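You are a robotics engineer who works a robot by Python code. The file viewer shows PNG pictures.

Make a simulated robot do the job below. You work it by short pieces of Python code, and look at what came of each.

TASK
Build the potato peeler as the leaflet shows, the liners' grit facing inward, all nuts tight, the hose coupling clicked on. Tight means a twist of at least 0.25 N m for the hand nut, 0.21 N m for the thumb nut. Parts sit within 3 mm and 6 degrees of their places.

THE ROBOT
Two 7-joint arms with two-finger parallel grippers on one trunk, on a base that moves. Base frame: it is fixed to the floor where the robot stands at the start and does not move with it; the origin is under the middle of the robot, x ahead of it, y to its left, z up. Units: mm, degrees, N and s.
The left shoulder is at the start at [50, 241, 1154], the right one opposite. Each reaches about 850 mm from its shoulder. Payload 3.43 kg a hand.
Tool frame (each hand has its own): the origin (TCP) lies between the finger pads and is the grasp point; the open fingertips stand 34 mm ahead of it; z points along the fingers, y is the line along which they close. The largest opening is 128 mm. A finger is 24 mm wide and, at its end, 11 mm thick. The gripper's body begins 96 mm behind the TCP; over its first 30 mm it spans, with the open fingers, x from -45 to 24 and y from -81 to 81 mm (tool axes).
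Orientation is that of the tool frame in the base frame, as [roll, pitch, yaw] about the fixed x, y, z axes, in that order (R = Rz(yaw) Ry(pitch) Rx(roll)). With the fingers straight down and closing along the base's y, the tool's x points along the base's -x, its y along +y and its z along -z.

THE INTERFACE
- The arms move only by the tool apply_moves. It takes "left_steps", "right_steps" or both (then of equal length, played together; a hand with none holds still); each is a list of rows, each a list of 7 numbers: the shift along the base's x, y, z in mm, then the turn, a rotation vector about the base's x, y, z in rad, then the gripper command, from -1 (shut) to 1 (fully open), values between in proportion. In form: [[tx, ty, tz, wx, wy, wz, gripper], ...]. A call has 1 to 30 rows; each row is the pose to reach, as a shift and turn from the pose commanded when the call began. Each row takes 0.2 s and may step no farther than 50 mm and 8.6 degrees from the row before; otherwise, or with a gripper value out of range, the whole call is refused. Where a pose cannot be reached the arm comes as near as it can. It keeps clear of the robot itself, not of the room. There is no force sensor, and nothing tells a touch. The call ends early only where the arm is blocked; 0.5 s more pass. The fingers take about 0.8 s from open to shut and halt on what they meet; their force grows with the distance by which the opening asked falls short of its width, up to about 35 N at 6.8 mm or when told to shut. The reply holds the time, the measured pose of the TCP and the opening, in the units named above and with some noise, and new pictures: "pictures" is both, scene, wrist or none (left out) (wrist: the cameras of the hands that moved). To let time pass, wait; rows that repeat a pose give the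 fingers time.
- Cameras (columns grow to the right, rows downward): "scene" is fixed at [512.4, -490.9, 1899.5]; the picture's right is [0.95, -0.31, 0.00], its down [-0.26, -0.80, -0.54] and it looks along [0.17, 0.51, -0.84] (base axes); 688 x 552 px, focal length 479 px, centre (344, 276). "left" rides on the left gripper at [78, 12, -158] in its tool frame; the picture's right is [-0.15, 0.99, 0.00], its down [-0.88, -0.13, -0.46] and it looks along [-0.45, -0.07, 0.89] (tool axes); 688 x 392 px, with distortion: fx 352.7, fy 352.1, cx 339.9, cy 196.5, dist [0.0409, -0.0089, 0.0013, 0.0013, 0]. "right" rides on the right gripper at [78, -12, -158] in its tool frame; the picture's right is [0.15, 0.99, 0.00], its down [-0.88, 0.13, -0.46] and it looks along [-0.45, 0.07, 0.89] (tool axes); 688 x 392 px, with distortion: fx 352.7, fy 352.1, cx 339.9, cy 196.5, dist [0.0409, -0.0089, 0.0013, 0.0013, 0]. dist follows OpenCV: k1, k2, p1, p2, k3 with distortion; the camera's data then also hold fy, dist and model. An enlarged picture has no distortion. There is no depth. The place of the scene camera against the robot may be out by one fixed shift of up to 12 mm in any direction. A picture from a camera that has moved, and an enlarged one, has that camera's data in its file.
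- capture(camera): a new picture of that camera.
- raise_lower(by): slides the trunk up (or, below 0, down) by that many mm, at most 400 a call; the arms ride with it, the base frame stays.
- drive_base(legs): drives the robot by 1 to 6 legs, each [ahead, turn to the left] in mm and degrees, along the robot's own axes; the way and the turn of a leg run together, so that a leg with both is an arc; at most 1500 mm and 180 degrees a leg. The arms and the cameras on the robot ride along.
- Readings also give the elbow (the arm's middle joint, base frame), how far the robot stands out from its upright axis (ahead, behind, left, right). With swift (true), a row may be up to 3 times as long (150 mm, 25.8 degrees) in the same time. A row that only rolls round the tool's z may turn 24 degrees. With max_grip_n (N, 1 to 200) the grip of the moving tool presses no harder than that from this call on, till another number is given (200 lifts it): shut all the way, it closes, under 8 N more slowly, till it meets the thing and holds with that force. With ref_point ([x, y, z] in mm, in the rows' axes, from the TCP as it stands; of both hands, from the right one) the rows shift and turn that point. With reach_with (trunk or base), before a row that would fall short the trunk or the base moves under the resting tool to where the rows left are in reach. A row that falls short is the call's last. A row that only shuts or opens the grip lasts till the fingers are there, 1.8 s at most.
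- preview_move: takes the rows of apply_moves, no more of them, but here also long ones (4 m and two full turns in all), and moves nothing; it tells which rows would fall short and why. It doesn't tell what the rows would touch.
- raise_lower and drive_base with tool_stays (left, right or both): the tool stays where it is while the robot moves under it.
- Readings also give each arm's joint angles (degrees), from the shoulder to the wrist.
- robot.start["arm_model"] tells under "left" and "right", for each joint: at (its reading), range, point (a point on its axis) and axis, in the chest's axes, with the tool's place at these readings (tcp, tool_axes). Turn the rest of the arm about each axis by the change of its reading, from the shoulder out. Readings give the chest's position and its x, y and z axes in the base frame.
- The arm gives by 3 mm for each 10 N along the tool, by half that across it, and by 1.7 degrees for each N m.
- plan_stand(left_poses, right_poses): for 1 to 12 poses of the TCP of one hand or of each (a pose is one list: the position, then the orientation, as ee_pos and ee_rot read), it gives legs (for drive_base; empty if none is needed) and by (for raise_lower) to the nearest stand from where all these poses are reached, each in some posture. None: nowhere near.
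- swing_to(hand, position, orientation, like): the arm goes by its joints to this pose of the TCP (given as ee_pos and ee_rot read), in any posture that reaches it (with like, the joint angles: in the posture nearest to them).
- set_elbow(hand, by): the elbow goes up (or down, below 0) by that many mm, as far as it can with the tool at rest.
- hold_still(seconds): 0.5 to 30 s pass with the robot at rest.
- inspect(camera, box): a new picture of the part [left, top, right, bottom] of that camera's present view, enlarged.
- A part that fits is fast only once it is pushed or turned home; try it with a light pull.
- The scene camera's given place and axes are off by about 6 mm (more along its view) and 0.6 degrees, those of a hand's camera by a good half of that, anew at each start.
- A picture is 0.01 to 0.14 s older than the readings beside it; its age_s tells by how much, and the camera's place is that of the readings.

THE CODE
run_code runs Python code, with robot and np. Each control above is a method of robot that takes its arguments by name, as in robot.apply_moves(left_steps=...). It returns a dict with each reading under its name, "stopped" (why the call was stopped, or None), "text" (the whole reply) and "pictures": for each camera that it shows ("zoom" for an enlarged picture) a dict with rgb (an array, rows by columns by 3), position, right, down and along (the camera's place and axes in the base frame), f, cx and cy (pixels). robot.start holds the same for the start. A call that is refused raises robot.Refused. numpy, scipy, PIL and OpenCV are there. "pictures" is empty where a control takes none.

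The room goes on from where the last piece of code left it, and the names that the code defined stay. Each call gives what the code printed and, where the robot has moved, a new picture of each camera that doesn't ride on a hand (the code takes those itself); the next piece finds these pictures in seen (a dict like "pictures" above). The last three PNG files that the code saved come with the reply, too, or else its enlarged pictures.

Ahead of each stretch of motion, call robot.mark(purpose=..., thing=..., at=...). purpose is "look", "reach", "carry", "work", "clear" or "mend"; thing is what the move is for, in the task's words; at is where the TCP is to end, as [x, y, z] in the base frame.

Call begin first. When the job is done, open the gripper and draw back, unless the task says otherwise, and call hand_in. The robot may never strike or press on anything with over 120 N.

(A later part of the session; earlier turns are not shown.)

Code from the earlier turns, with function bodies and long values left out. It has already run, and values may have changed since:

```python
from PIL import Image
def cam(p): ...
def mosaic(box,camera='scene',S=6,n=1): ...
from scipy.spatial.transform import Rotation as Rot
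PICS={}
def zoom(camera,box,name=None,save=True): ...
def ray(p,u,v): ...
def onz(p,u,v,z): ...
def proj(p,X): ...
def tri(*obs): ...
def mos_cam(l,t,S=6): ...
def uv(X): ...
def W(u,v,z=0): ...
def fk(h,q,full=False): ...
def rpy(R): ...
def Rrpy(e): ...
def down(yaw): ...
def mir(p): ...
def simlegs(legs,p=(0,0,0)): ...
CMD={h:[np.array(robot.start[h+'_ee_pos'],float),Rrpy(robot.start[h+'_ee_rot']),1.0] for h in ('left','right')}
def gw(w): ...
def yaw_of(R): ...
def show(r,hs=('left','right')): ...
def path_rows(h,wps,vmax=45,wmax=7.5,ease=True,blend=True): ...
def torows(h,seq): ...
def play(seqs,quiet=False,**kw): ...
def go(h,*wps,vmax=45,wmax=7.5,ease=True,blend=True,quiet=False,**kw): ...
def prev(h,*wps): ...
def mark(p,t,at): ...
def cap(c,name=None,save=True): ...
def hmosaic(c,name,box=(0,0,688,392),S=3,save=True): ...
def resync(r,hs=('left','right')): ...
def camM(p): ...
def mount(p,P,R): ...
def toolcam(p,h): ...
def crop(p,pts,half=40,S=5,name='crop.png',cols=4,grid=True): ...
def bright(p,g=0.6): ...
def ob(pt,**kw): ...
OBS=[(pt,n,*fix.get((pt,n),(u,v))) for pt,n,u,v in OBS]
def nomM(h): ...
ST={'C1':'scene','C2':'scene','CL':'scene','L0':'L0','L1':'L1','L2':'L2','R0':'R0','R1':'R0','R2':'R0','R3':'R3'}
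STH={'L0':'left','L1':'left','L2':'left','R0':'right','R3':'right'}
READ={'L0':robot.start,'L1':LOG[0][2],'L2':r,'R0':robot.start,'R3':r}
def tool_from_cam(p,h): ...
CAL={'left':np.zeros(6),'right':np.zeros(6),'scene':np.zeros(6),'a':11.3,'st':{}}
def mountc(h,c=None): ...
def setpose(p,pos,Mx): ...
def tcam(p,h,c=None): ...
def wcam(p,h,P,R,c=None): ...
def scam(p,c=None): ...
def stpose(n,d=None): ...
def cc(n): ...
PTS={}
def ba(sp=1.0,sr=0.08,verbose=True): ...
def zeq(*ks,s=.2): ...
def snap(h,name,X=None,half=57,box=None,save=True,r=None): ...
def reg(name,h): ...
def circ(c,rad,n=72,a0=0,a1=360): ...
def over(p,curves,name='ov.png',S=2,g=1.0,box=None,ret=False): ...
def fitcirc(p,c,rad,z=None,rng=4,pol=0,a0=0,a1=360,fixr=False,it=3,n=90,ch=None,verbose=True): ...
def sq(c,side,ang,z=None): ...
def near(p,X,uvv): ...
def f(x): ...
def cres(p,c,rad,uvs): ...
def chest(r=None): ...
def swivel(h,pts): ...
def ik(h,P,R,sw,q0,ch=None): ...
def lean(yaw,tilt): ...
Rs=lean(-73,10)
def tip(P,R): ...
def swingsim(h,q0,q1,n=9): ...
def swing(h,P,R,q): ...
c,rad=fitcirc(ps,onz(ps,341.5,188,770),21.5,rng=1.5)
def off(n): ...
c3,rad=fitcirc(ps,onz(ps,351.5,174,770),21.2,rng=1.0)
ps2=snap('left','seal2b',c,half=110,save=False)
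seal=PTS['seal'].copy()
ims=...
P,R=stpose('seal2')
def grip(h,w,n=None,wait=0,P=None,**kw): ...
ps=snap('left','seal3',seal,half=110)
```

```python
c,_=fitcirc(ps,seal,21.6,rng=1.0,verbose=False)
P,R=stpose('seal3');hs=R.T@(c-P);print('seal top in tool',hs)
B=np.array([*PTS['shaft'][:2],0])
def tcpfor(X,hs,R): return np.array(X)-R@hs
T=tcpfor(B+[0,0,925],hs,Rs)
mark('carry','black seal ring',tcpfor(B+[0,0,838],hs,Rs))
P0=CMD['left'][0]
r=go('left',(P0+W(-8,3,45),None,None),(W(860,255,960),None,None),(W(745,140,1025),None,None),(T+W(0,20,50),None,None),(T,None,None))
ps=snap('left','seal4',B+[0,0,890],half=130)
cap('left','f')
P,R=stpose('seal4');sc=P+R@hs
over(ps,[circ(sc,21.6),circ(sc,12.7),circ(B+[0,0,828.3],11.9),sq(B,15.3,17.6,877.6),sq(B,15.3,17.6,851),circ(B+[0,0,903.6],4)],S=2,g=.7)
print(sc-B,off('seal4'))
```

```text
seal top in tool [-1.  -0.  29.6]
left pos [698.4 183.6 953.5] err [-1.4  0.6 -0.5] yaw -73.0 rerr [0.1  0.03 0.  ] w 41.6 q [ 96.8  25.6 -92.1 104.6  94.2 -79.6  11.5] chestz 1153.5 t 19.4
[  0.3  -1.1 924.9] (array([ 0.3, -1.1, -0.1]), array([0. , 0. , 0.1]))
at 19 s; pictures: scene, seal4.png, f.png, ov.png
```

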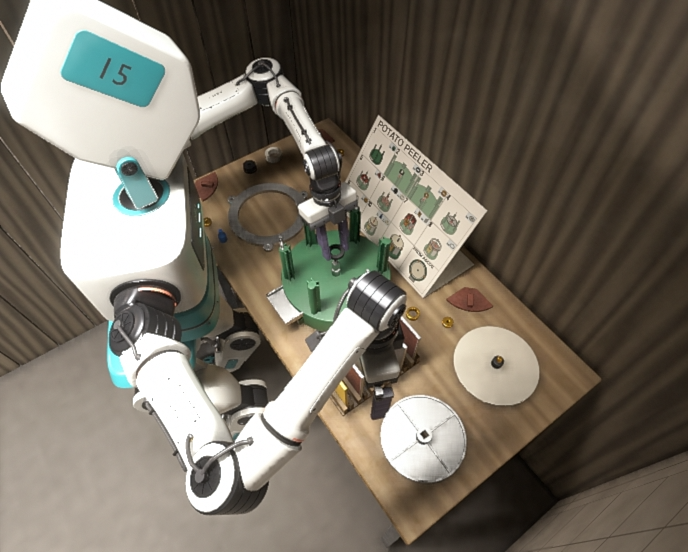

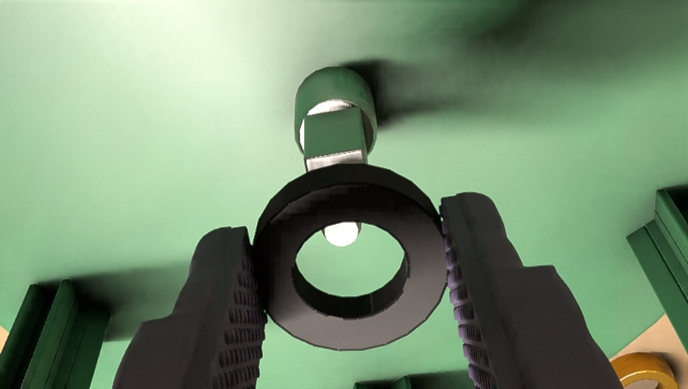

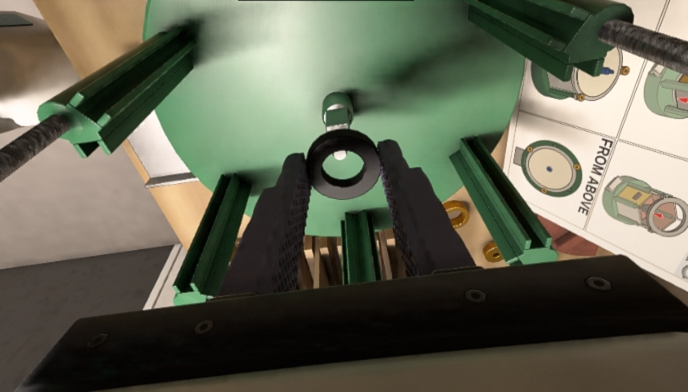

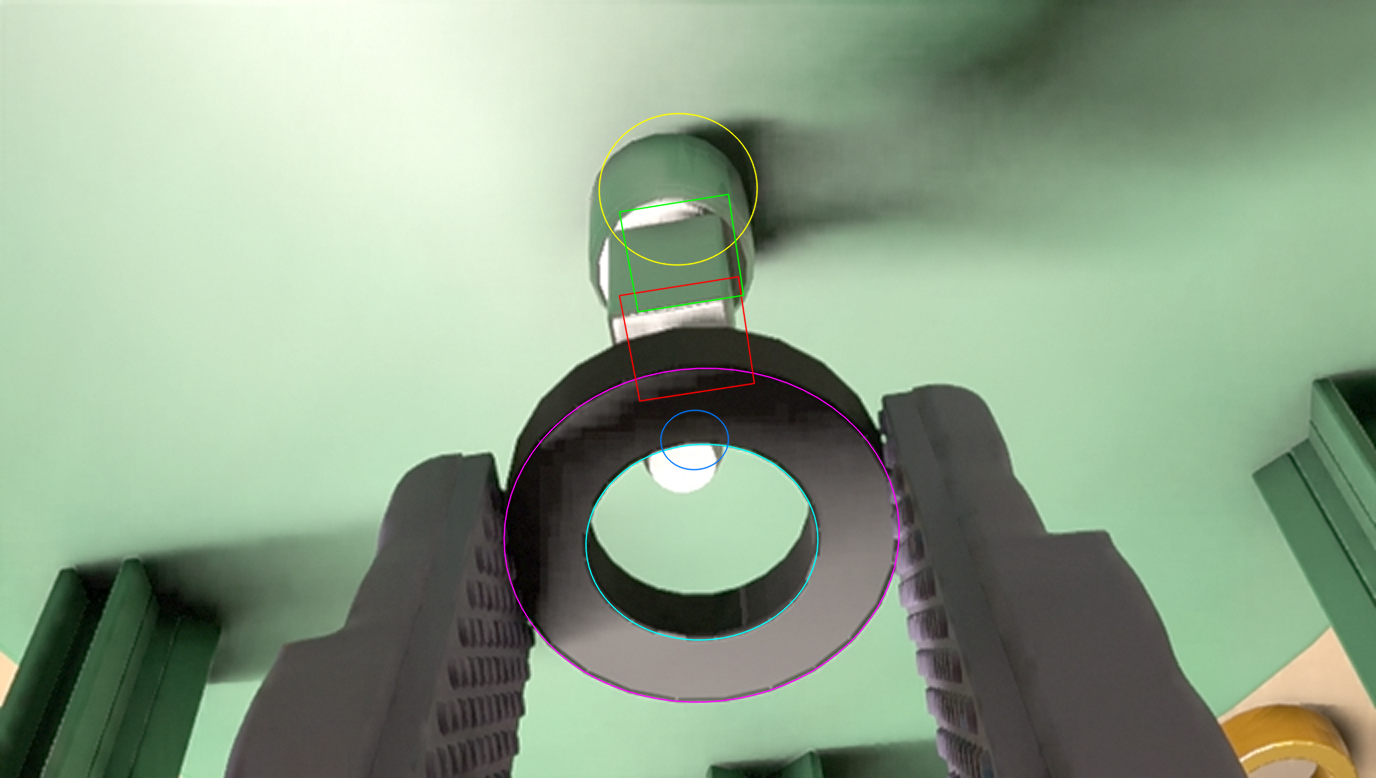

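```python
def hm(h,name,box=(0,0,688,310),S=3,save=True):
    C=hmosaic(h,name,box,S,save);reg(name,h);return cc(name)
pl=hm('left','L4',S=2.5)
pr=snap('right','seal4r',B+[0,0,900],half=70,save=False)
pq=snap('scene','seal4s',B+[0,0,900],half=57,save=False)
cur=[circ(sc,21.6),circ(sc,12.7),circ(B+[0,0,828.3],11.9),sq(B,15.3,17.6,877.6),sq(B,15.3,17.6,851),circ(B+[0,0,903.6],4)]
over(pr,cur,S=2,g=.7,name='o1.png');over(pq,cur,S=4,g=.7,name='o2.png',box=(220,160,470,400))
```

```text
at 19 s; pictures: L4.png, o1.png, o2.png
```

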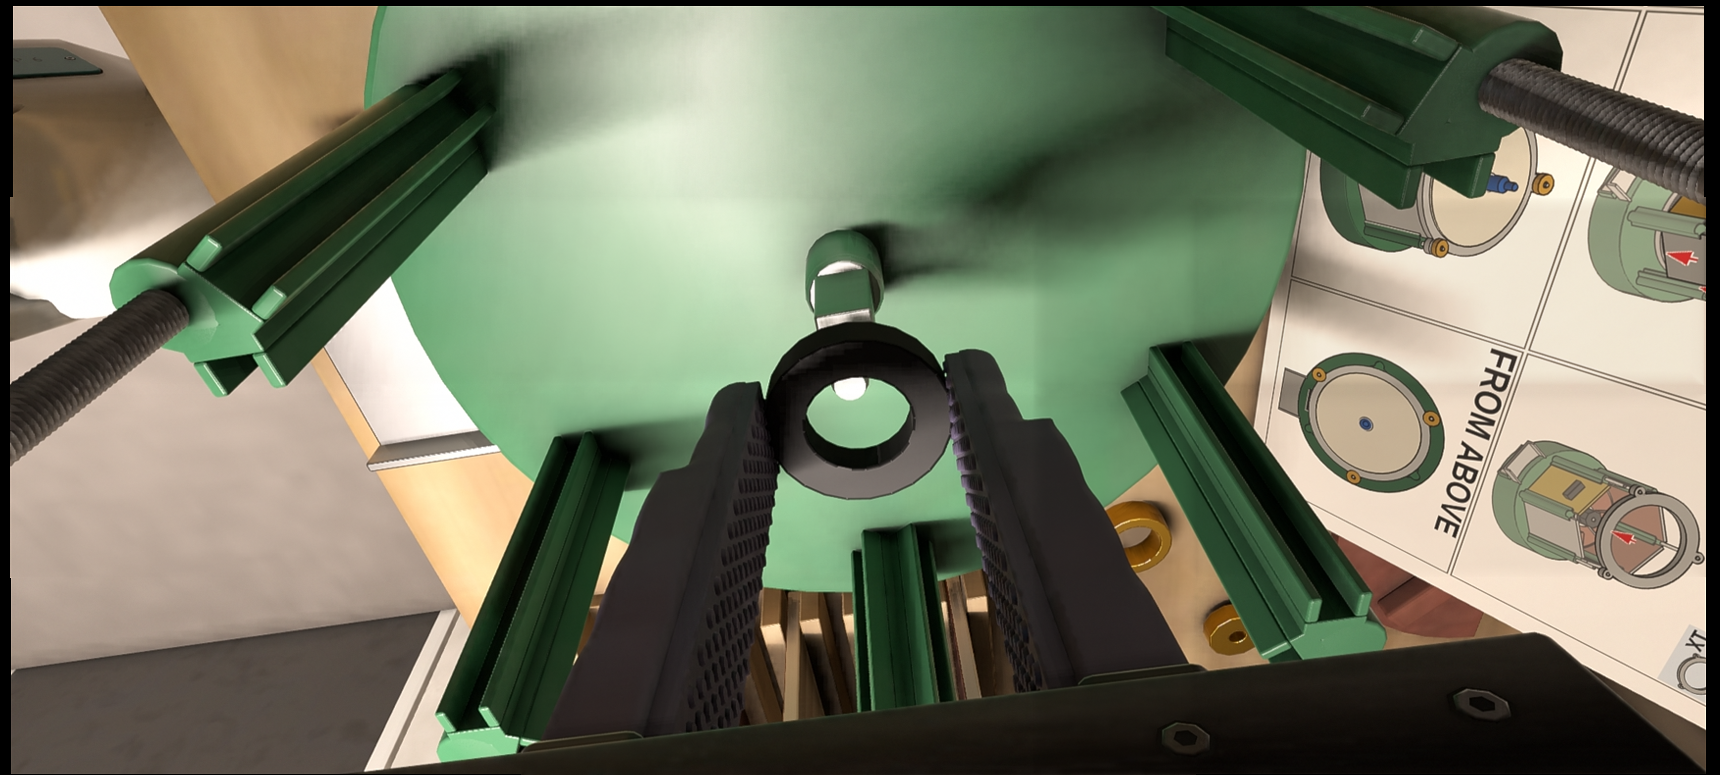

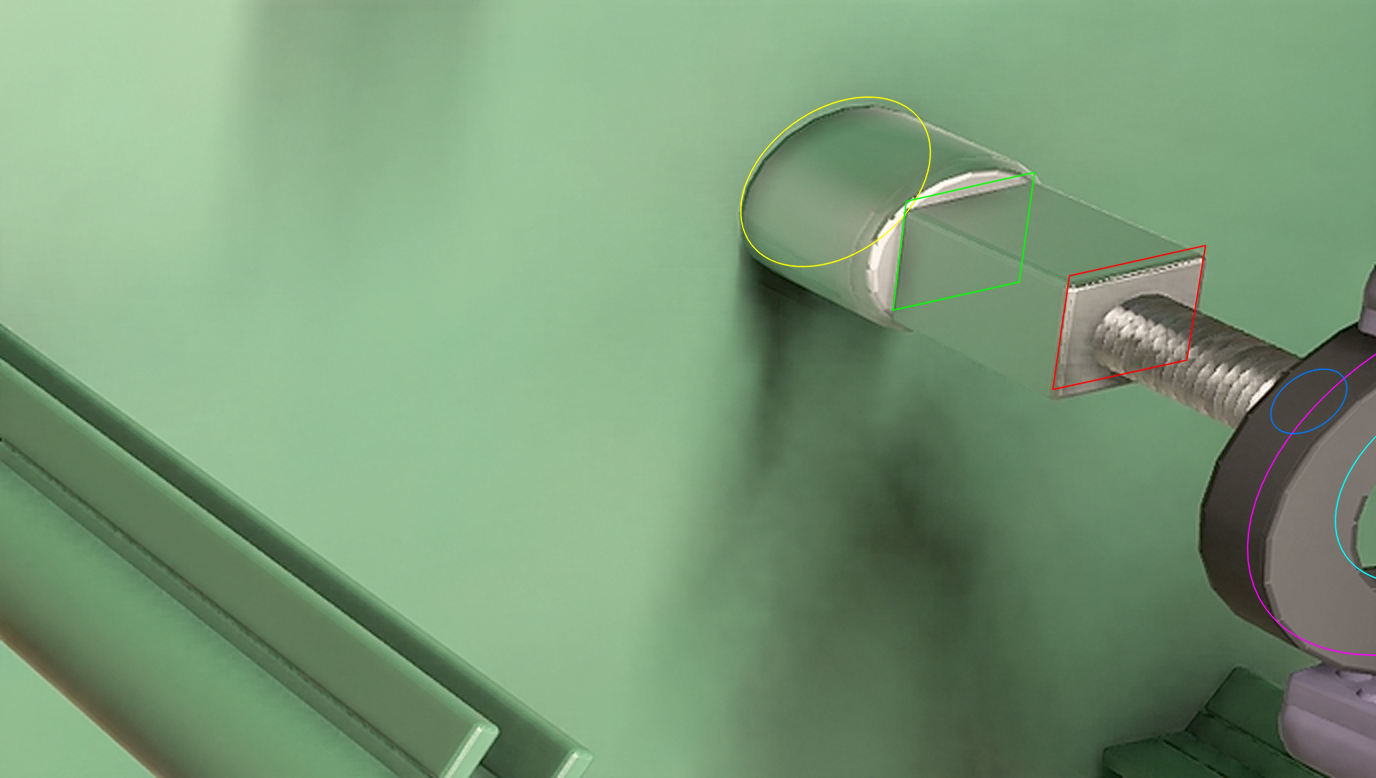

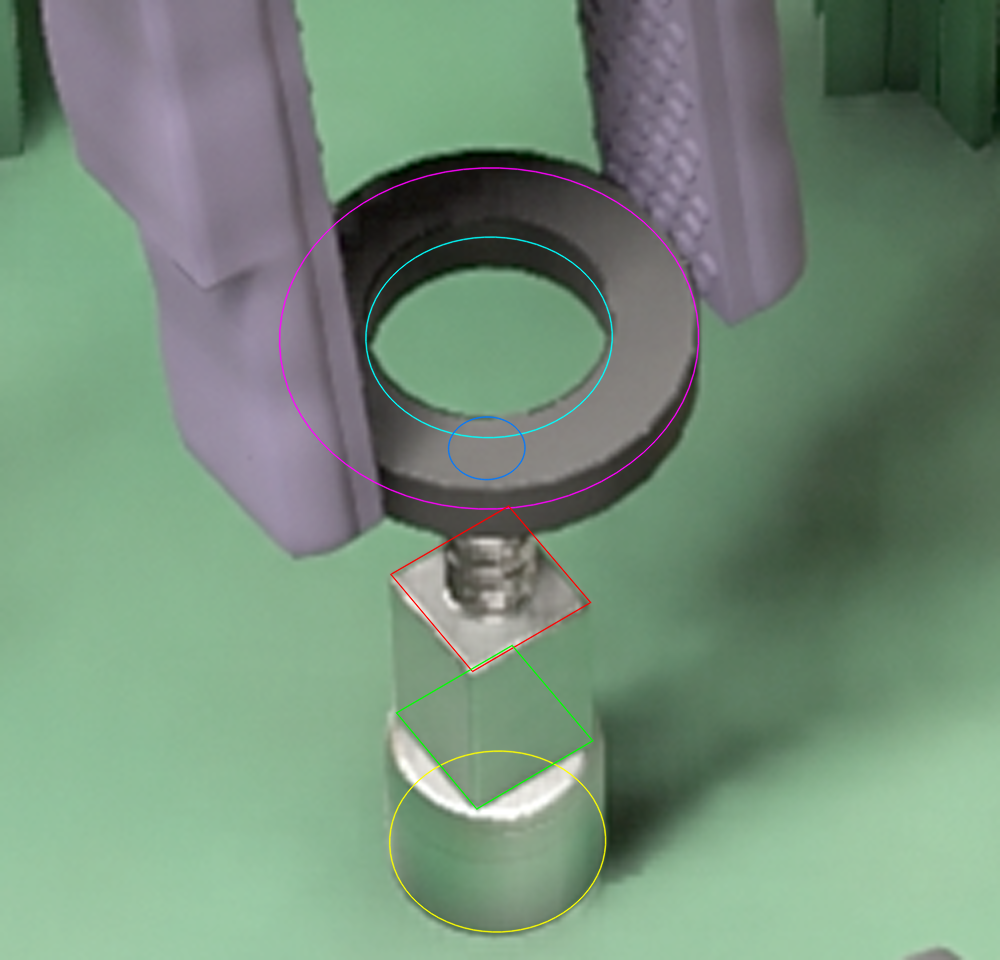

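```python
cs,_=fitcirc(pq,onz(pq,*(proj(pq,sc)[0]+[0,-4.8]),sc[2]),21.6,rng=1.2,a0=[(-100,110)],fixr=True)
cs2,_=fitcirc(pq,cs,12.7,rng=1,a0=[(-150,-60)],fixr=True)
cr,_=fitcirc(pr,onz(pr,*(proj(pr,sc)[0]+[9,6]),sc[2]),21.6,rng=1,a0=[(-150,-10)],fixr=True)
cl,_=fitcirc(cc('seal4'),sc,12.7,rng=1,fixr=True)
ob('hs1',seal4=proj(cc('seal4'),cl)[0],seal4s=proj(pq,cs)[0],seal4r=proj(pr,cr)[0])
ob('shaft',seal4=(341,231))
# square corners: a at 152.6deg, b at 62.6, c at -27.4, d at -117.4
ob('sqTa',seal4=(305,158.5),shaft0=(586,187),seal4r=(602,127.5),shaft1=(318,251))
ob('sqTb',seal4=(363,150),shaft1=(349,234))
ob('sqTc',shaft0=(498,269.5),seal4r=(527,199),shaft1=(368.5,257))
ob('sqTd',shaft0=(505,205),seal4r=(534,143),shaft1=(337,274.5))
OBS=[o for o in OBS if o[0]!='sqTb']
ob('lfblue',L4=(1366,423),CL=(557,991));ob('lfn1',L4=(1319,374),CL=(514,1009));ob('lfn2',L4=(1431,418),CL=(564,935));ob('lfn3',L4=(1353,476),CL=(596,1033))
ob('nut3',L4=(1237,636))
ob('lf9n',L2=(497,587),CL=(245,570))
crop(None,[(PICS[n],u,v) for pt,n,u,v in OBS if pt[:2] in('lf','sq') or (pt,n) in[('nut3','L4'),('shaft','seal4')]],half=20,S=6,cols=7,name='c1.png')
print([(pt,n) for pt,n,u,v in OBS if pt[:2] in('lf','sq') or (pt,n) in[('nut3','L4'),('shaft','seal4')]])
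s=ba()
for k in ['seal','lugA','shaft','hs1','sqTa','sqTc','sqTd','studFL','studR','postFR','nut3']: print(k,PTS[k])
```

```text
circle [702.35, 178.41, 924.89] r 21.60 mad 0.14 n 52
circle [702.37, 178.83, 924.89] r 12.70 mad 0.08 n 22
circle [703.97, 179.04, 924.89] r 21.60 mad 0.14 n 28
circle [701.77, 176.03, 924.89] r 12.70 mad 0.11 n 90
[('shaft', 'seal4'), ('sqTa', 'seal4'), ('sqTa', 'shaft0'), ('sqTa', 'seal4r'), ('sqTa', 'shaft1'), ('sqTc', 'shaft0'), ('sqTc', 'seal4r'), ('sqTc', 'shaft1'), ('sqTd', 'shaft0'), ('sqTd', 'seal4r'), ('sqTd', 'shaft1'), ('lfblue', 'L4'), ('lfblue', 'CL'), ('lfn1', 'L4'), ('lfn1', 'CL'), ('lfn2', 'L4'), ('lfn2', 'CL'), ('lfn3', 'L4'), ('lfn3', 'CL'), ('nut3', 'L4'), ('lf9n', 'L2'), ('lf9n', 'CL')]
left [-0.09 -2.47 -0.07 -0.09 -0.11  0.16] sd [0.4  0.55 0.33 0.13 0.11 0.08]
right [-0.    5.1   4.33  0.05  0.1   0.01] sd [0.4  0.42 0.33 0.1  0.11 0.07]
scene [  1.48   2.18 -12.51   0.3    0.06   0.46] sd [1.93 1.53 1.84 0.09 0.1  0.06]
a 11.552817945149602 rms 0.4332757476852334 fing [-0.74  0.36  0.33  0.32 -0.18 -0.29  0.44 -0.5  -0.29  0.01  0.23  1.03  0.45 -0.01 -0.24 -0.67]
L0 [ 0.19  0.34  0.23  0.02 -0.02  0.01] ee-cam [-2.25  0.9  -0.38] fk-cam [-1.06  0.44  0.71]
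L1 [-0.55 -0.42  0.36 -0.01  0.01  0.02] ee-cam [-1.36 -0.22 -0.75] fk-cam [-1.13  0.06 -0.38]
L2 [ 0.57 -0.79  0.04 -0.04 -0.    0.  ] ee-cam [ 1.17 -0.34 -0.  ] fk-cam [ 0.62 -0.68 -0.33]
R0 [-0.25 -0.3   0.02 -0.   -0.04 -0.  ] ee-cam [-0.27 -2.24 -0.57] fk-cam [-1.02 -0.9  -0.09]
R3 [-0.22  0.44 -0.81 -0.01  0.06  0.02] ee-cam [-0.66  0.61 -1.04] fk-cam [-0.65  0.46 -0.94]
seal1 [ 0.53  0.61 -0.11  0.01 -0.01  0.  ] ee-cam [ 0.29  0.59 -1.19] fk-cam [ 0.42  0.01 -2.07]
seal2 [ 0.03 -0.52  0.32 -0.   -0.   -0.  ] ee-cam [ 0.01 -2.53  0.54] fk-cam [ 0.43 -1.38  0.1 ]
seal4 [ 0.35  0.84  0.43  0.01 -0.01  0.  ] ee-cam [-1.65  1.68 -0.38] fk-cam [ 0.46  1.49 -1.14]
seal4r [-0.69 -0.21 -0.37 -0.03 -0.    0.03] ee-cam [-1.15  0.87 -0.83] fk-cam [-0.29  0.17 -1.19]
big []
seal [858.5 540.4 765.7]
lugA [551.7 361.1 769.6]
shaft [700.8 175.3 905. ]
hs1 [702.2 177.  925.6]
sqTa [691.5 180.2 879. ]
sqTc [710.3 170.1 879.4]
sqTd [695.8 164.6 880. ]
studFL [576.8 204.2 997.5]
studR [740.1  54.6 997.5]
postFR [614.9  81.7 953.3]
nut3 [943.3 -23.3 774.1]
at 19 s; pictures: c1.png
```

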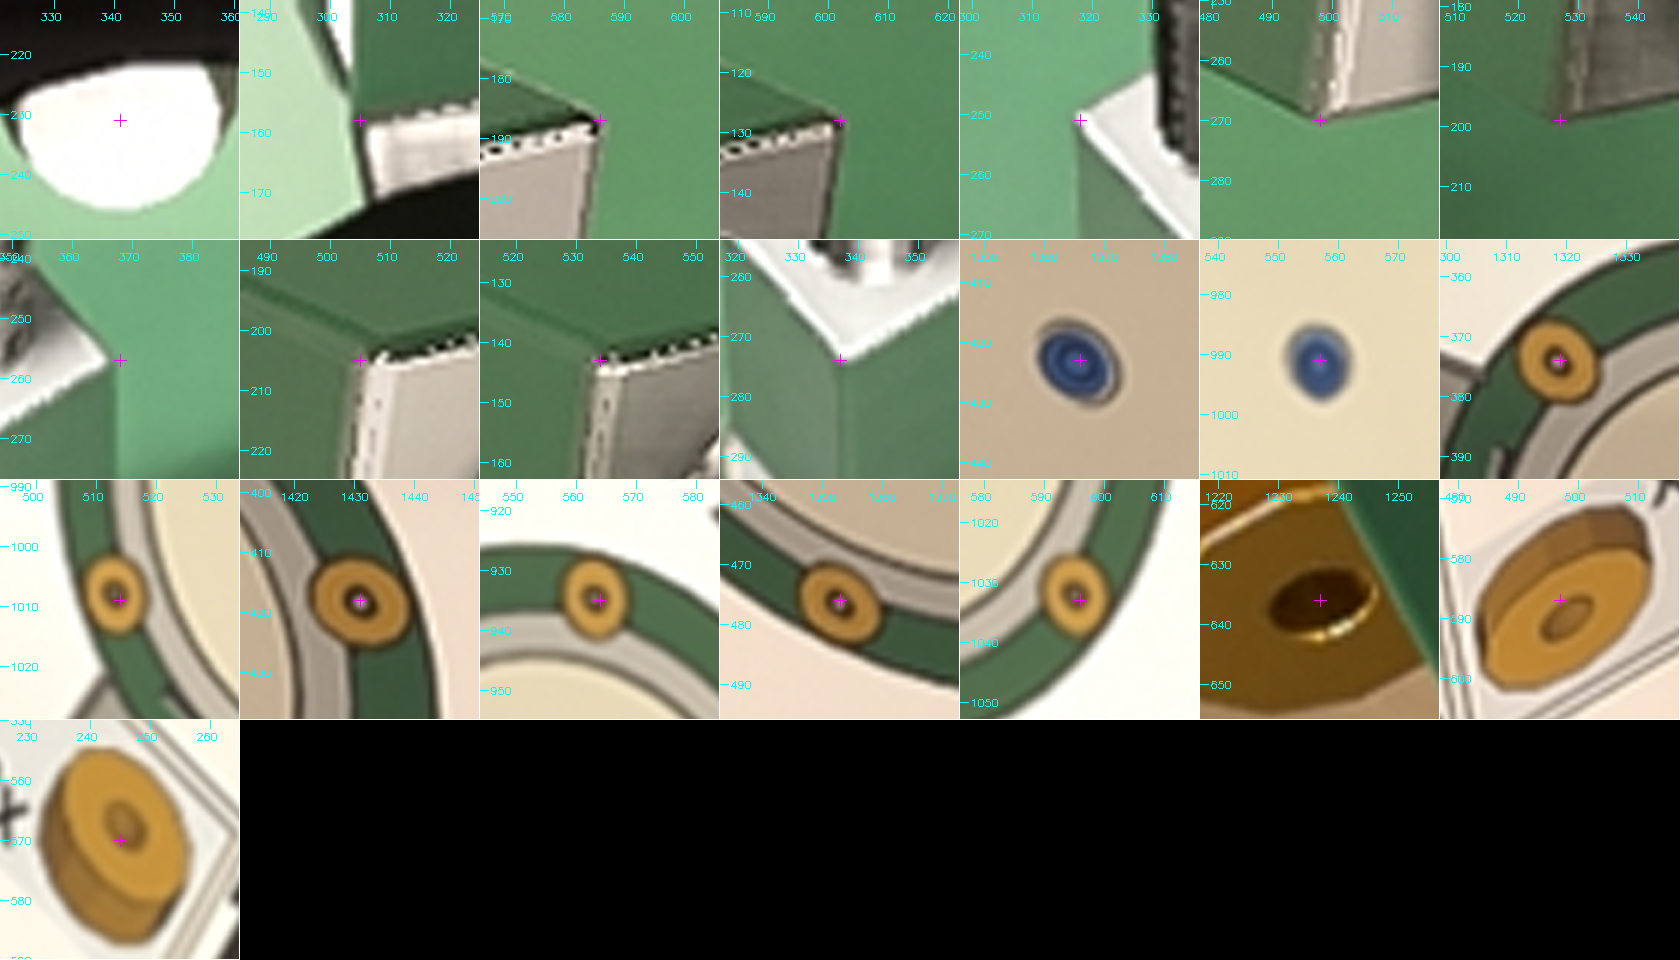

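```python
OBS=[o for o in OBS if o[0]!='lf9n'];ob('lf9n',L2=(498,590),CL=(246,567.5))
B=np.array([700.85,175.25,0])
dxy=B-PTS['hs1'];dxy[2]=0
P0=CMD['left'][0].copy()
r=go('left',(P0+dxy+[0,0,-18],None,None),(P0+dxy+[0,0,-58],None,None),vmax=20)
ps=snap('left','seal5',B+[0,0,865],half=110,save=False)
pr=snap('right','seal5r',B+[0,0,865],half=57,save=False)
pq=snap('scene','seal5s',B+[0,0,865],half=57,save=False)
P,R=stpose('seal5');sc=P+R@hs;print(sc-B)
def shaftcur(B): return [circ(B+[0,0,829.7],11.9),sq(B,15.3,17.6,879.4),circ(B+[0,0,852.5],11.9),circ(B+[0,0,905],4)]
cur=[circ(sc,21.6),circ(sc,12.7)]+shaftcur(B)
over(ps,cur,S=2,g=.7,name='o0.png');over(pr,cur,S=2,g=.7,name='o1.png');over(pq,cur,S=4,g=.7,name='o2.png',box=(220,160,470,400))
```

```text
left pos [698.6 181.7 895.7] err [ 0.2  0.5 -0.3] yaw -73.0 rerr [ 0.07  0.12 -0.02] w 41.6 q [ 91.1  25.  -96.6 104.6  87.3 -74.2  12.4] chestz 1157.2 t 20.9
[  0.8   0.  866.7]
at 21 s; pictures: scene, o0.png, o1.png, o2.png
```

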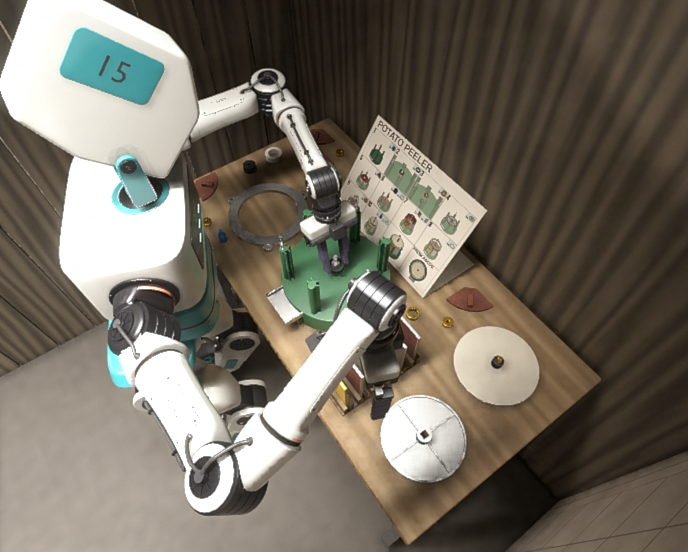

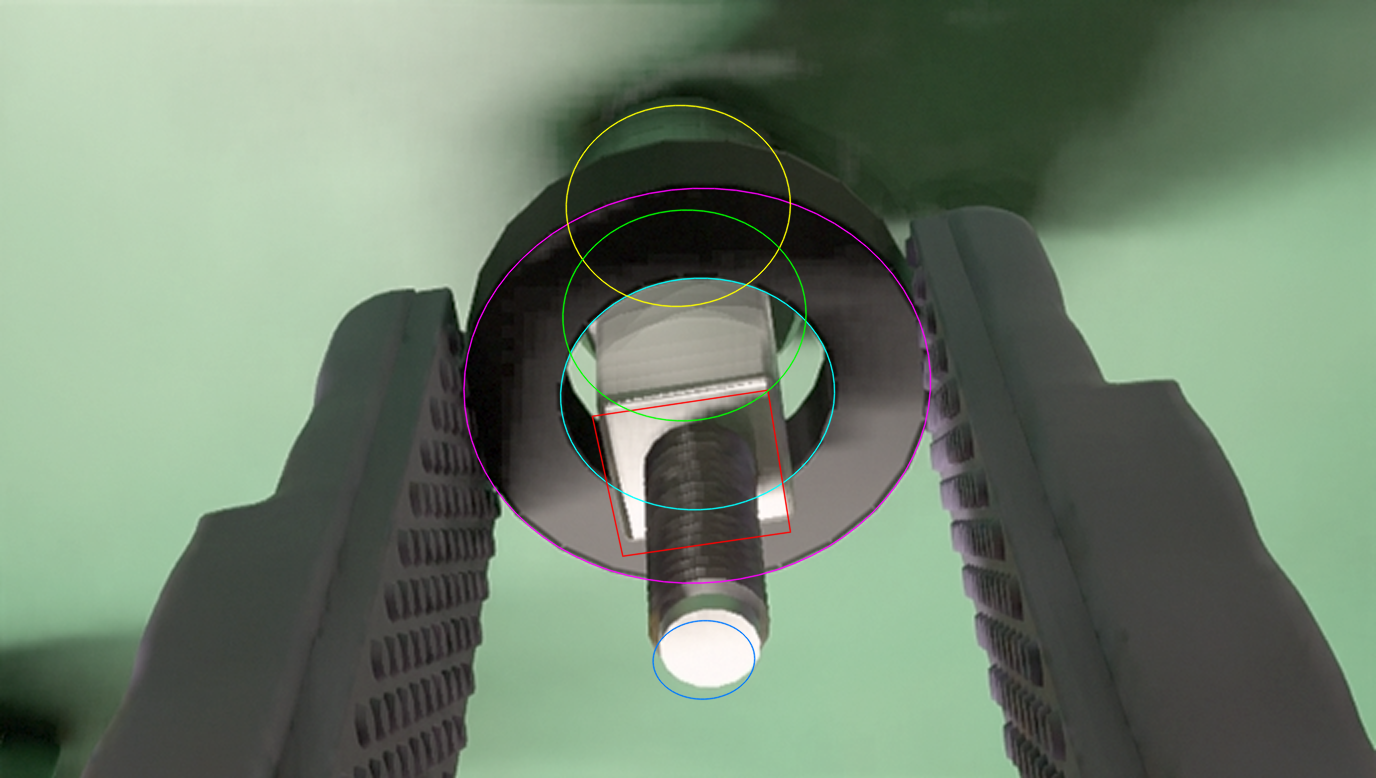

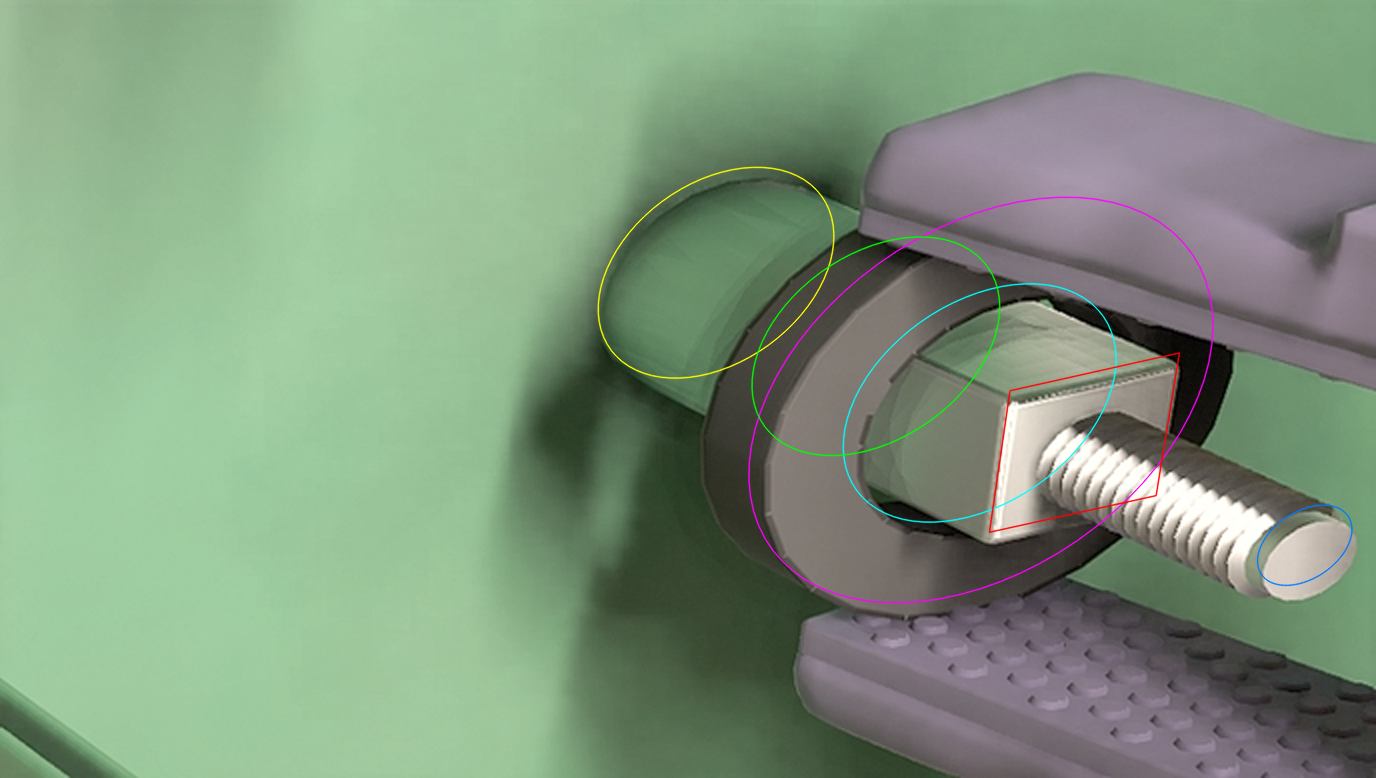

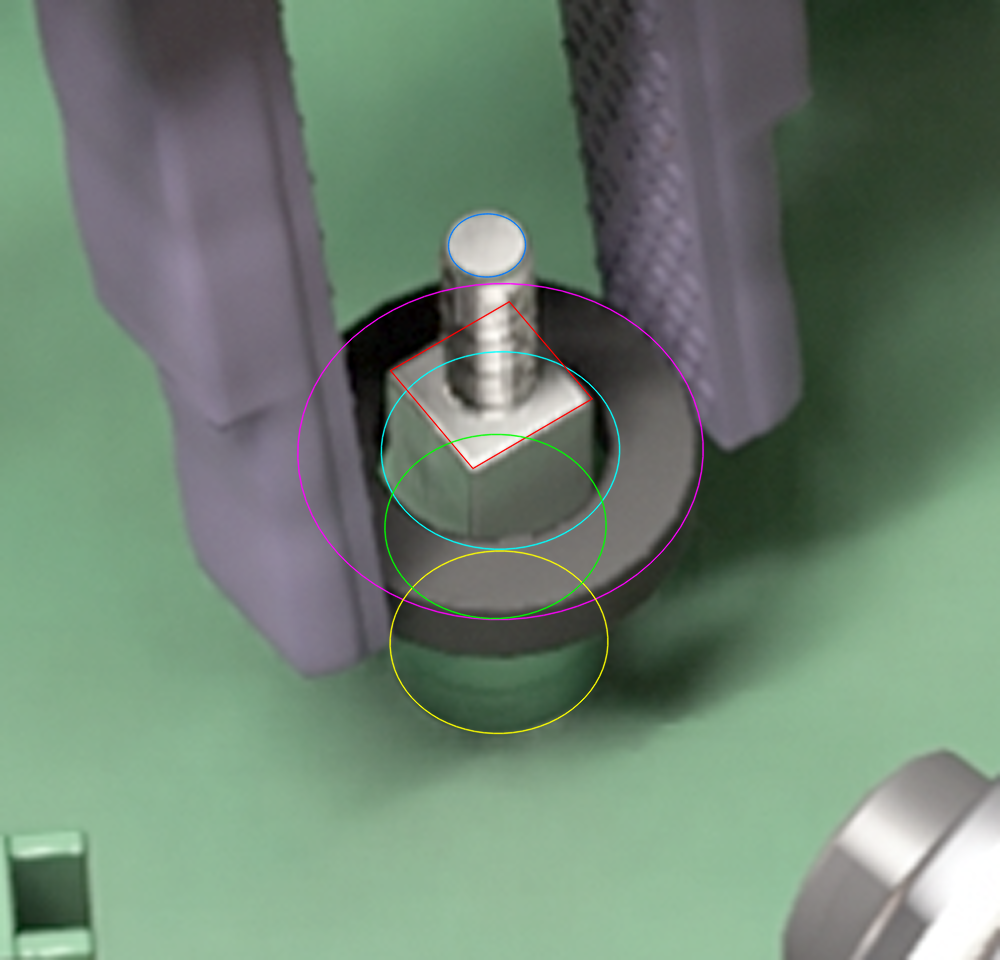

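```python
cs,_=fitcirc(pq,onz(pq,*(proj(pq,sc)[0]+[-1,-1.5]),sc[2]),21.6,rng=1.2,a0=[(-100,40),(100,130)],fixr=True)
cr,_=fitcirc(pr,onz(pr,*(proj(pr,sc)[0]+[9,6]),sc[2]),21.6,rng=1,a0=[(-150,-10)],fixr=True)
cl,_=fitcirc(ps,sc,21.6,rng=1,fixr=True,a0=[(-150,0),(40,170)])
tl,rt=fitcirc(ps,onz(ps,354,324,905),4,rng=.7)
tr,rt=fitcirc(pr,onz(pr,654,279,905),4,rng=.7)
ob('hs2',seal5=proj(ps,cl)[0],seal5s=proj(pq,cs)[0],seal5r=proj(pr,cr)[0])
ob('shaft',seal5=proj(ps,tl)[0],seal5r=proj(pr,tr)[0])
ob('sqTc',seal5r=(494,272));ob('sqTd',seal5r=(502,200))
ob('sqTa',seal5=(298,203))
import time;t=time.time();s=ba();print(time.time()-t)
for k in ['shaft','hs2','sqTa','sqTc']: print(k,np.round(PTS[k],2).tolist())
P,R=stpose('seal5');print(R.T@(PTS['hs2']-P),hs)
```

```text
circle [701.37, 176.56, 866.71] r 21.60 mad 0.13 n 42
circle [703.2, 177.49, 866.71] r 21.60 mad 0.10 n 35
circle [701.65, 175.36, 866.71] r 21.60 mad 0.19 n 69
circle [701.18, 176.5, 905.0] r 3.92 mad 0.03 n 90
circle [702.32, 176.47, 905.0] r 3.97 mad 0.04 n 90
left [-0.05 -2.64 -0.06 -0.14 -0.12  0.15] sd [0.4  0.54 0.33 0.13 0.11 0.08]
right [-0.03  5.06  4.32  0.05  0.11 -0.01] sd [0.39 0.4  0.32 0.1  0.11 0.06]
scene [  1.12   2.16 -12.07   0.29   0.04   0.46] sd [1.85 1.49 1.8  0.09 0.09 0.06]
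a 11.553850406379835 rms 0.44452278363830505 fing [-0.75  0.3   0.31  0.23 -0.19 -0.25  0.43 -0.43 -0.29  0.15  0.19  1.16  0.49 -0.11 -0.25 -0.75]
L0 [ 0.2   0.36  0.25  0.02 -0.02  0.01] ee-cam [-2.25  0.9  -0.38] fk-cam [-1.06  0.44  0.71]
L1 [-0.48 -0.38  0.36 -0.01  0.01  0.02] ee-cam [-1.36 -0.22 -0.75] fk-cam [-1.13  0.06 -0.38]
L2 [ 0.63 -0.74 -0.03 -0.03 -0.01 -0.01] ee-cam [ 1.17 -0.34 -0.  ] fk-cam [ 0.62 -0.68 -0.33]
R0 [-0.17 -0.43  0.18  0.01 -0.06 -0.01] ee-cam [-0.27 -2.24 -0.57] fk-cam [-1.02 -0.9  -0.09]
R3 [-0.1   0.46 -0.58 -0.02  0.05  0.02] ee-cam [-0.66  0.61 -1.04] fk-cam [-0.65  0.46 -0.94]
seal1 [ 0.47  0.68 -0.15  0.02 -0.01  0.  ] ee-cam [ 0.29  0.59 -1.19] fk-cam [ 0.42  0.01 -2.07]
seal2 [ 0.07 -0.56  0.35 -0.   -0.   -0.  ] ee-cam [ 0.01 -2.53  0.54] fk-cam [ 0.43 -1.38  0.1 ]
seal4 [ 0.53  1.18  0.29  0.   -0.01  0.  ] ee-cam [-1.65  1.68 -0.38] fk-cam [ 0.46  1.49 -1.14]
seal4r [-0.58 -0.24 -0.25 -0.02 -0.    0.02] ee-cam [-1.15  0.87 -0.83] fk-cam [-0.29  0.17 -1.19]
seal5 [-0.05 -0.37  0.26  0.   -0.01 -0.  ] ee-cam [-1.38  0.62 -0.02] fk-cam [-0.37  0.94 -0.34]
seal5r [-0.52  0.13 -0.57 -0.01  0.02  0.03] ee-cam [-1.18  0.87 -0.9 ] fk-cam [-0.11  0.94 -1.16]
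big []
4.53680157661438
shaft [701.07, 175.83, 904.96]
hs2 [701.47, 175.68, 868.09]
sqTa [691.58, 180.44, 878.94]
sqTc [710.49, 170.38, 879.3]
[-0.4  0.  28.4] [-1.  -0.  29.6]
at 21 s; pictures: none, as the robot has not moved
```

```python
B=np.array([701.05,175.7,0])
P0=CMD['left'][0].copy()
r=go('left',(P0+[-0.4,0.1,-8],None,None),(P0+[-0.4,0.1,-29.5],None,None),vmax=10)
ps=snap('left','seal6',B+[0,0,845],half=110,save=False)
pq=snap('scene','seal6s',B+[0,0,845],half=57,save=False)
sc=B+[0,0,839.2]
cur=[circ(sc,21.6),circ(sc,12.7),circ(B+[0,0,829.7],21.6)]+shaftcur(B)[1:]
over(ps,cur,S=2,g=.7,name='o0.png');over(pq,cur,S=4,g=.7,name='o2.png',box=(220,160,470,400))
```

```text
left pos [698.2 181.7 866.2] err [ 0.2  0.4 -0.3] yaw -73.0 rerr [0.1  0.03 0.  ] w 41.6 q [ 88.   24.7 -98.4 104.1  83.8 -71.9  12.8] chestz 1157.2 t 22.2
at 22 s; pictures: scene, o0.png, o2.png
```

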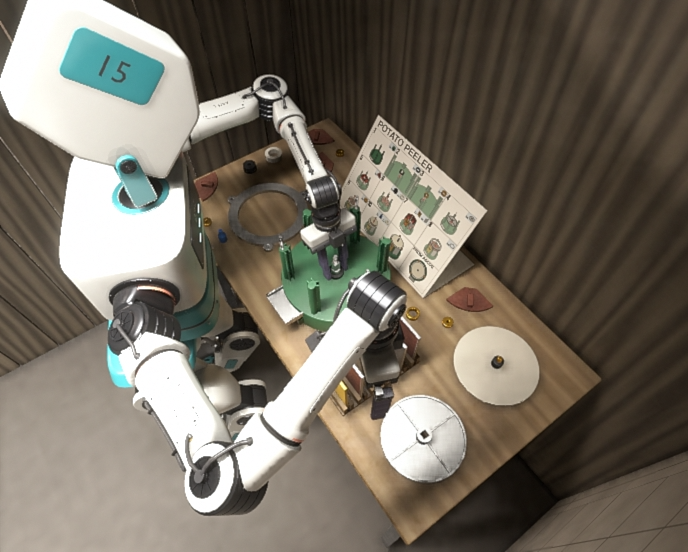

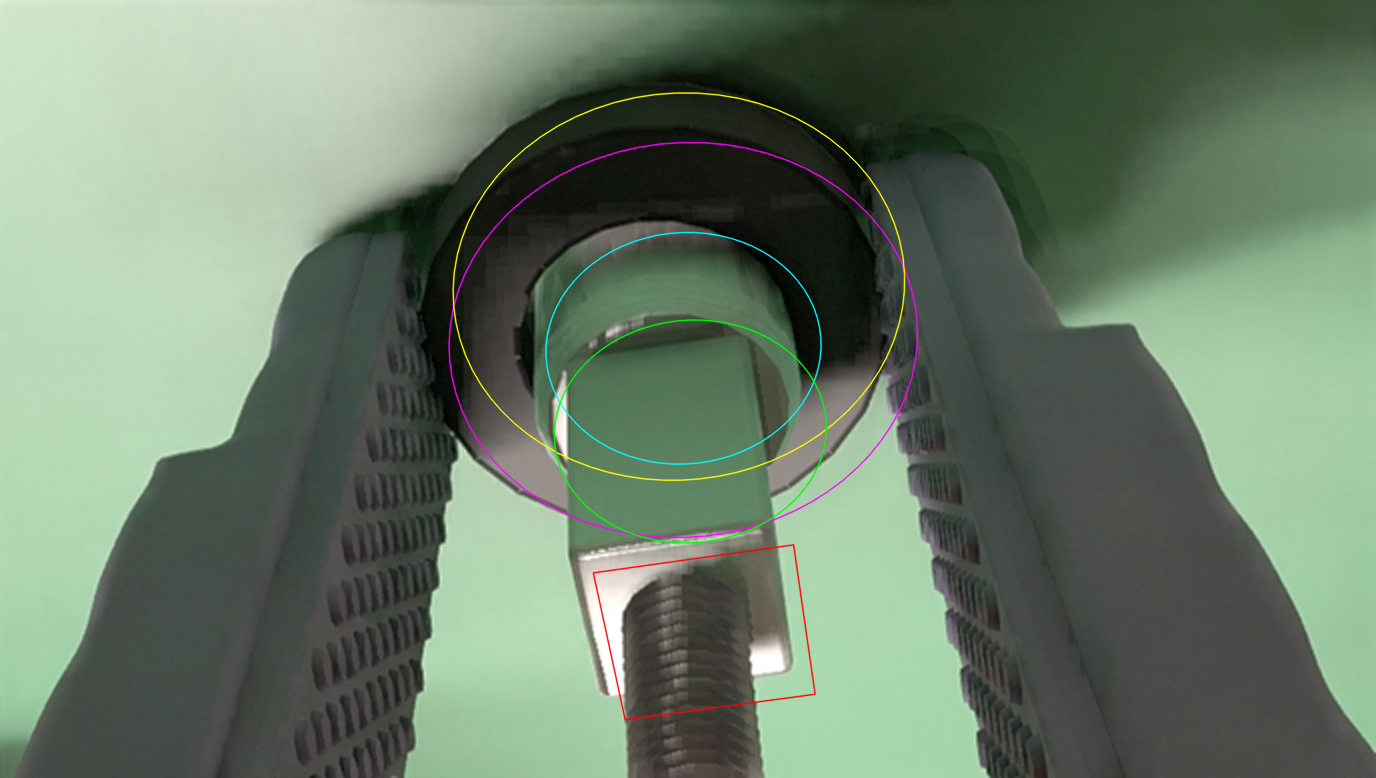

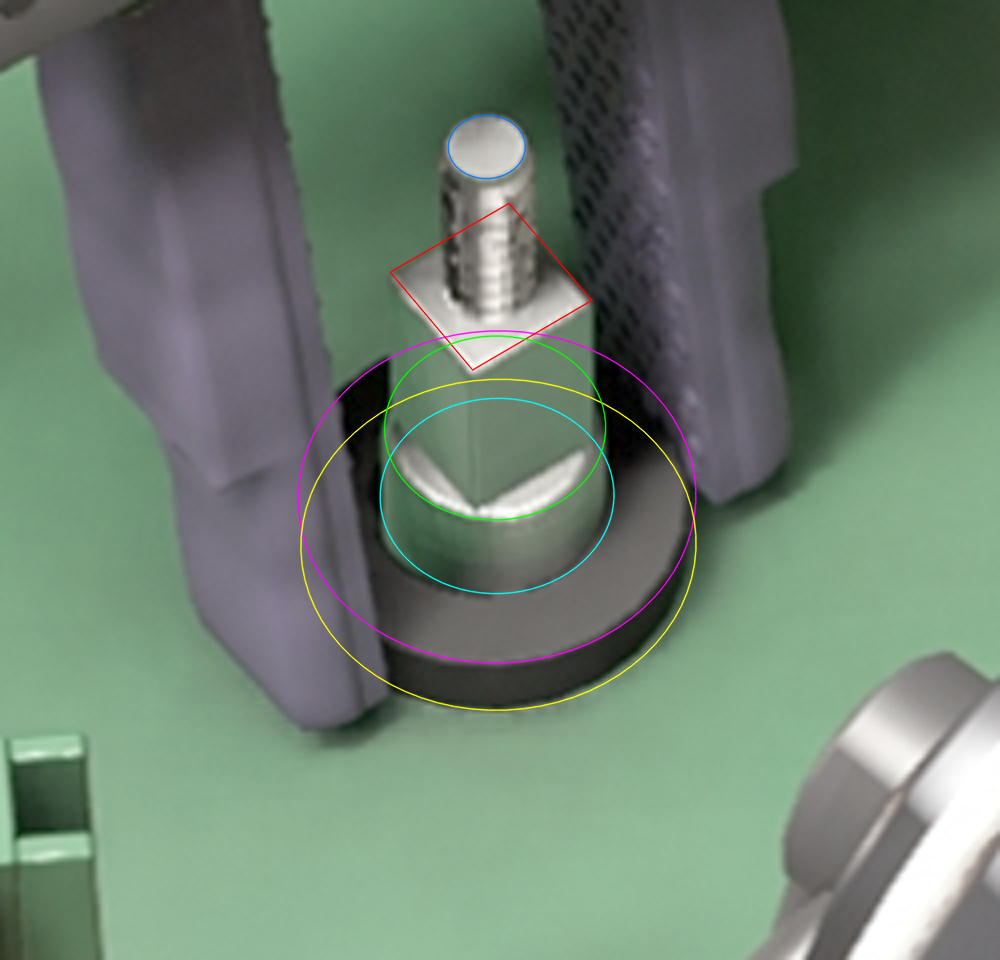

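```python
def tool_est(h,r,p=None,cmd=None):
    cp,cR=chest(r);Pf,Rf=fk(h,r[h+'_joint angles'])
    Ps=[np.array(r[h+'_ee_pos']),cR@Pf+cp];Rs_=[Rrpy(r[h+'_ee_rot']),cR@Rf]
    if p is not None:
        a,b=tool_from_cam(p,h);Ps.append(a);Rs_.append(b)
    return np.mean(Ps,0),Rot.from_matrix(np.array(Rs_)).mean().as_matrix()
_base={}
def stpose(n,d=None):
    s=ST[n];h=STH[s]
    if s not in _base: _base[s]=tool_est(h,READ[s],PICS[s])
    P,R=_base[s]
    d=CAL['st'].get(s,np.zeros(6)) if d is None else d
    return P+d[:3],Rot.from_rotvec(np.radians(d[3:])).as_matrix()@R
ob('sqTa',seal6=(286,277))
CAL['st']={};s=ba(sp=.7,sr=.06)
for k in ['shaft','seal','sqTa','sqTc','lugA','nut3','studR','studFL','postFR']: print(k,np.round(PTS[k],2).tolist())
Ppark=W(760,270,1080)
mark('clear','black seal ring',Ppark)
P0=CMD['left'][0].copy()
grip('left',58,quiet=True)
r=go('left',(P0+[0,0,70],None,62),(P0+W(0,25,165),None,62),(W(740,130,1070),None,62),(Ppark,None,62))
bush=onz(cc('C2'),678,252,773);print(bush,uv(bush))
pq=snap('scene','bush0',bush,half=57)
```

```text
left [-0.   -2.69 -0.07 -0.15 -0.13  0.14] sd [0.34 0.46 0.32 0.11 0.09 0.07]
right [-0.12  5.17  4.26  0.08  0.14 -0.02] sd [0.34 0.35 0.31 0.09 0.09 0.06]
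scene [ -0.72   1.64 -11.92   0.29  -0.01   0.42] sd [1.59 1.29 1.59 0.08 0.08 0.05]
a 11.556308411524322 rms 0.446893887125661 fing [-0.84  0.34  0.19  0.26 -0.22 -0.3   0.39 -0.46 -0.3   0.32  0.17  1.38  0.56 -0.17 -0.23 -0.79]
L0 [ 0.38  0.15  0.12  0.01 -0.02  0.  ] ee-cam [-2.25  0.9  -0.38] fk-cam [-1.06  0.44  0.71]
L1 [-0.25 -0.02  0.29 -0.    0.    0.02] ee-cam [-1.36 -0.22 -0.75] fk-cam [-1.13  0.06 -0.38]
L2 [-0.03 -0.39 -0.11 -0.02  0.01 -0.01] ee-cam [ 1.17 -0.34 -0.  ] fk-cam [ 0.62 -0.68 -0.33]
R0 [-0.21  0.02  0.16 -0.   -0.04  0.01] ee-cam [-0.27 -2.24 -0.57] fk-cam [-1.02 -0.9  -0.09]
R3 [-0.2   0.04 -0.24  0.01  0.03 -0.01] ee-cam [-0.66  0.61 -1.04] fk-cam [-0.65  0.46 -0.94]
seal1 [ 0.14  0.21 -0.05  0.01 -0.    0.  ] ee-cam [ 0.29  0.59 -1.19] fk-cam [ 0.42  0.01 -2.07]
seal2 [-0.29 -0.05 -0.01 -0.    0.   -0.  ] ee-cam [ 0.01 -2.53  0.54] fk-cam [ 0.43 -1.38  0.1 ]
seal4 [ 0.61  0.73  0.18  0.   -0.01  0.01] ee-cam [-1.65  1.68 -0.38] fk-cam [ 0.46  1.49 -1.14]
seal4r [-0.33 -0.21 -0.21 -0.02  0.    0.02] ee-cam [-1.15  0.87 -0.83] fk-cam [-0.29  0.17 -1.19]
seal5 [ 0.18  0.05 -0.01  0.   -0.01 -0.  ] ee-cam [-1.38  0.62 -0.02] fk-cam [-0.37  0.94 -0.34]
seal5r [-0.44 -0.06 -0.46 -0.02  0.02  0.02] ee-cam [-1.18  0.87 -0.9 ] fk-cam [-0.11  0.94 -1.16]
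seal6 [ 0.52 -0.43  0.39  0.    0.    0.  ] ee-cam [ 1.46  0.3  -0.6 ] fk-cam [ 1.32  0.69 -0.95]
big []
shaft [700.83, 176.16, 903.8]
seal [858.02, 540.87, 767.74]
sqTa [691.31, 180.82, 877.66]
sqTc [710.28, 170.78, 877.99]
lugA [551.59, 361.56, 768.73]
nut3 [943.78, -23.26, 772.67]
studR [739.81, 54.71, 996.94]
studFL [576.29, 204.45, 996.91]
postFR [614.5, 81.95, 952.46]
left pos [ 647.1  479.3 1081.2] err [-0.8 -1.1  1.2] yaw -73.1 rerr [ 0.07  0.12 -0.12] w 61.8 q [ 108.1   77.4  -77.7  118.8  113.  -104.5  -20.4] chestz 1154.2 t 25.8
[867.7  30.4 773. ] [ 838.7 -224.6]
at 26 s; pictures: scene, bush0.png
```

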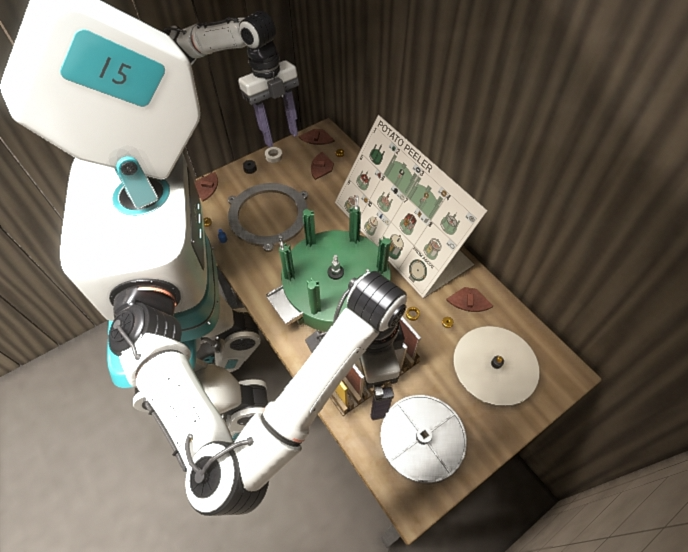

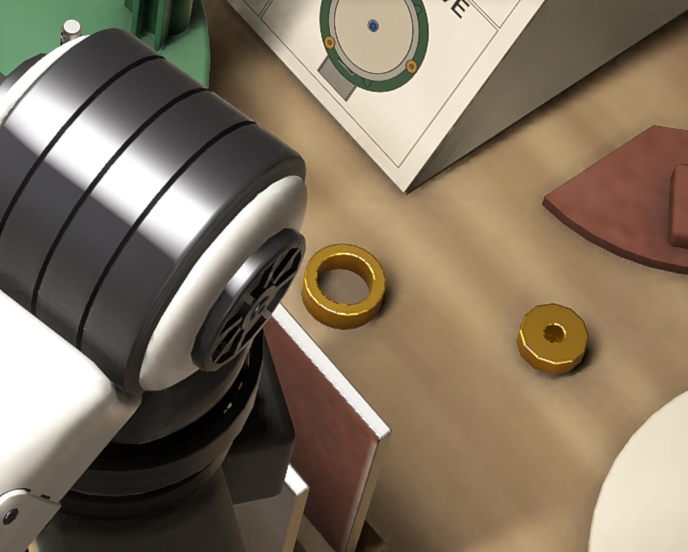

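```python
c,rad=fitcirc(pq,onz(pq,345,279,772),18,rng=1.2,a0=[(-10,170)]);c2,rad2=fitcirc(pq,c,12.7,rng=1.2)
bush=c2.copy();ZT=758.2
Pg=np.array([bush[0],bush[1],ZT+2+34])
prev('right',(Pg+[-25,-40,250],0,56),(Pg+[0,0,110],0,56),(Pg,0,56))
```

```text
circle [867.82, 29.7, 772.0] r 17.82 mad 0.14 n 45
circle [867.5, 29.27, 772.0] r 12.65 mad 0.15 n 90
every row is in reach
at 26 s; pictures: scene
```

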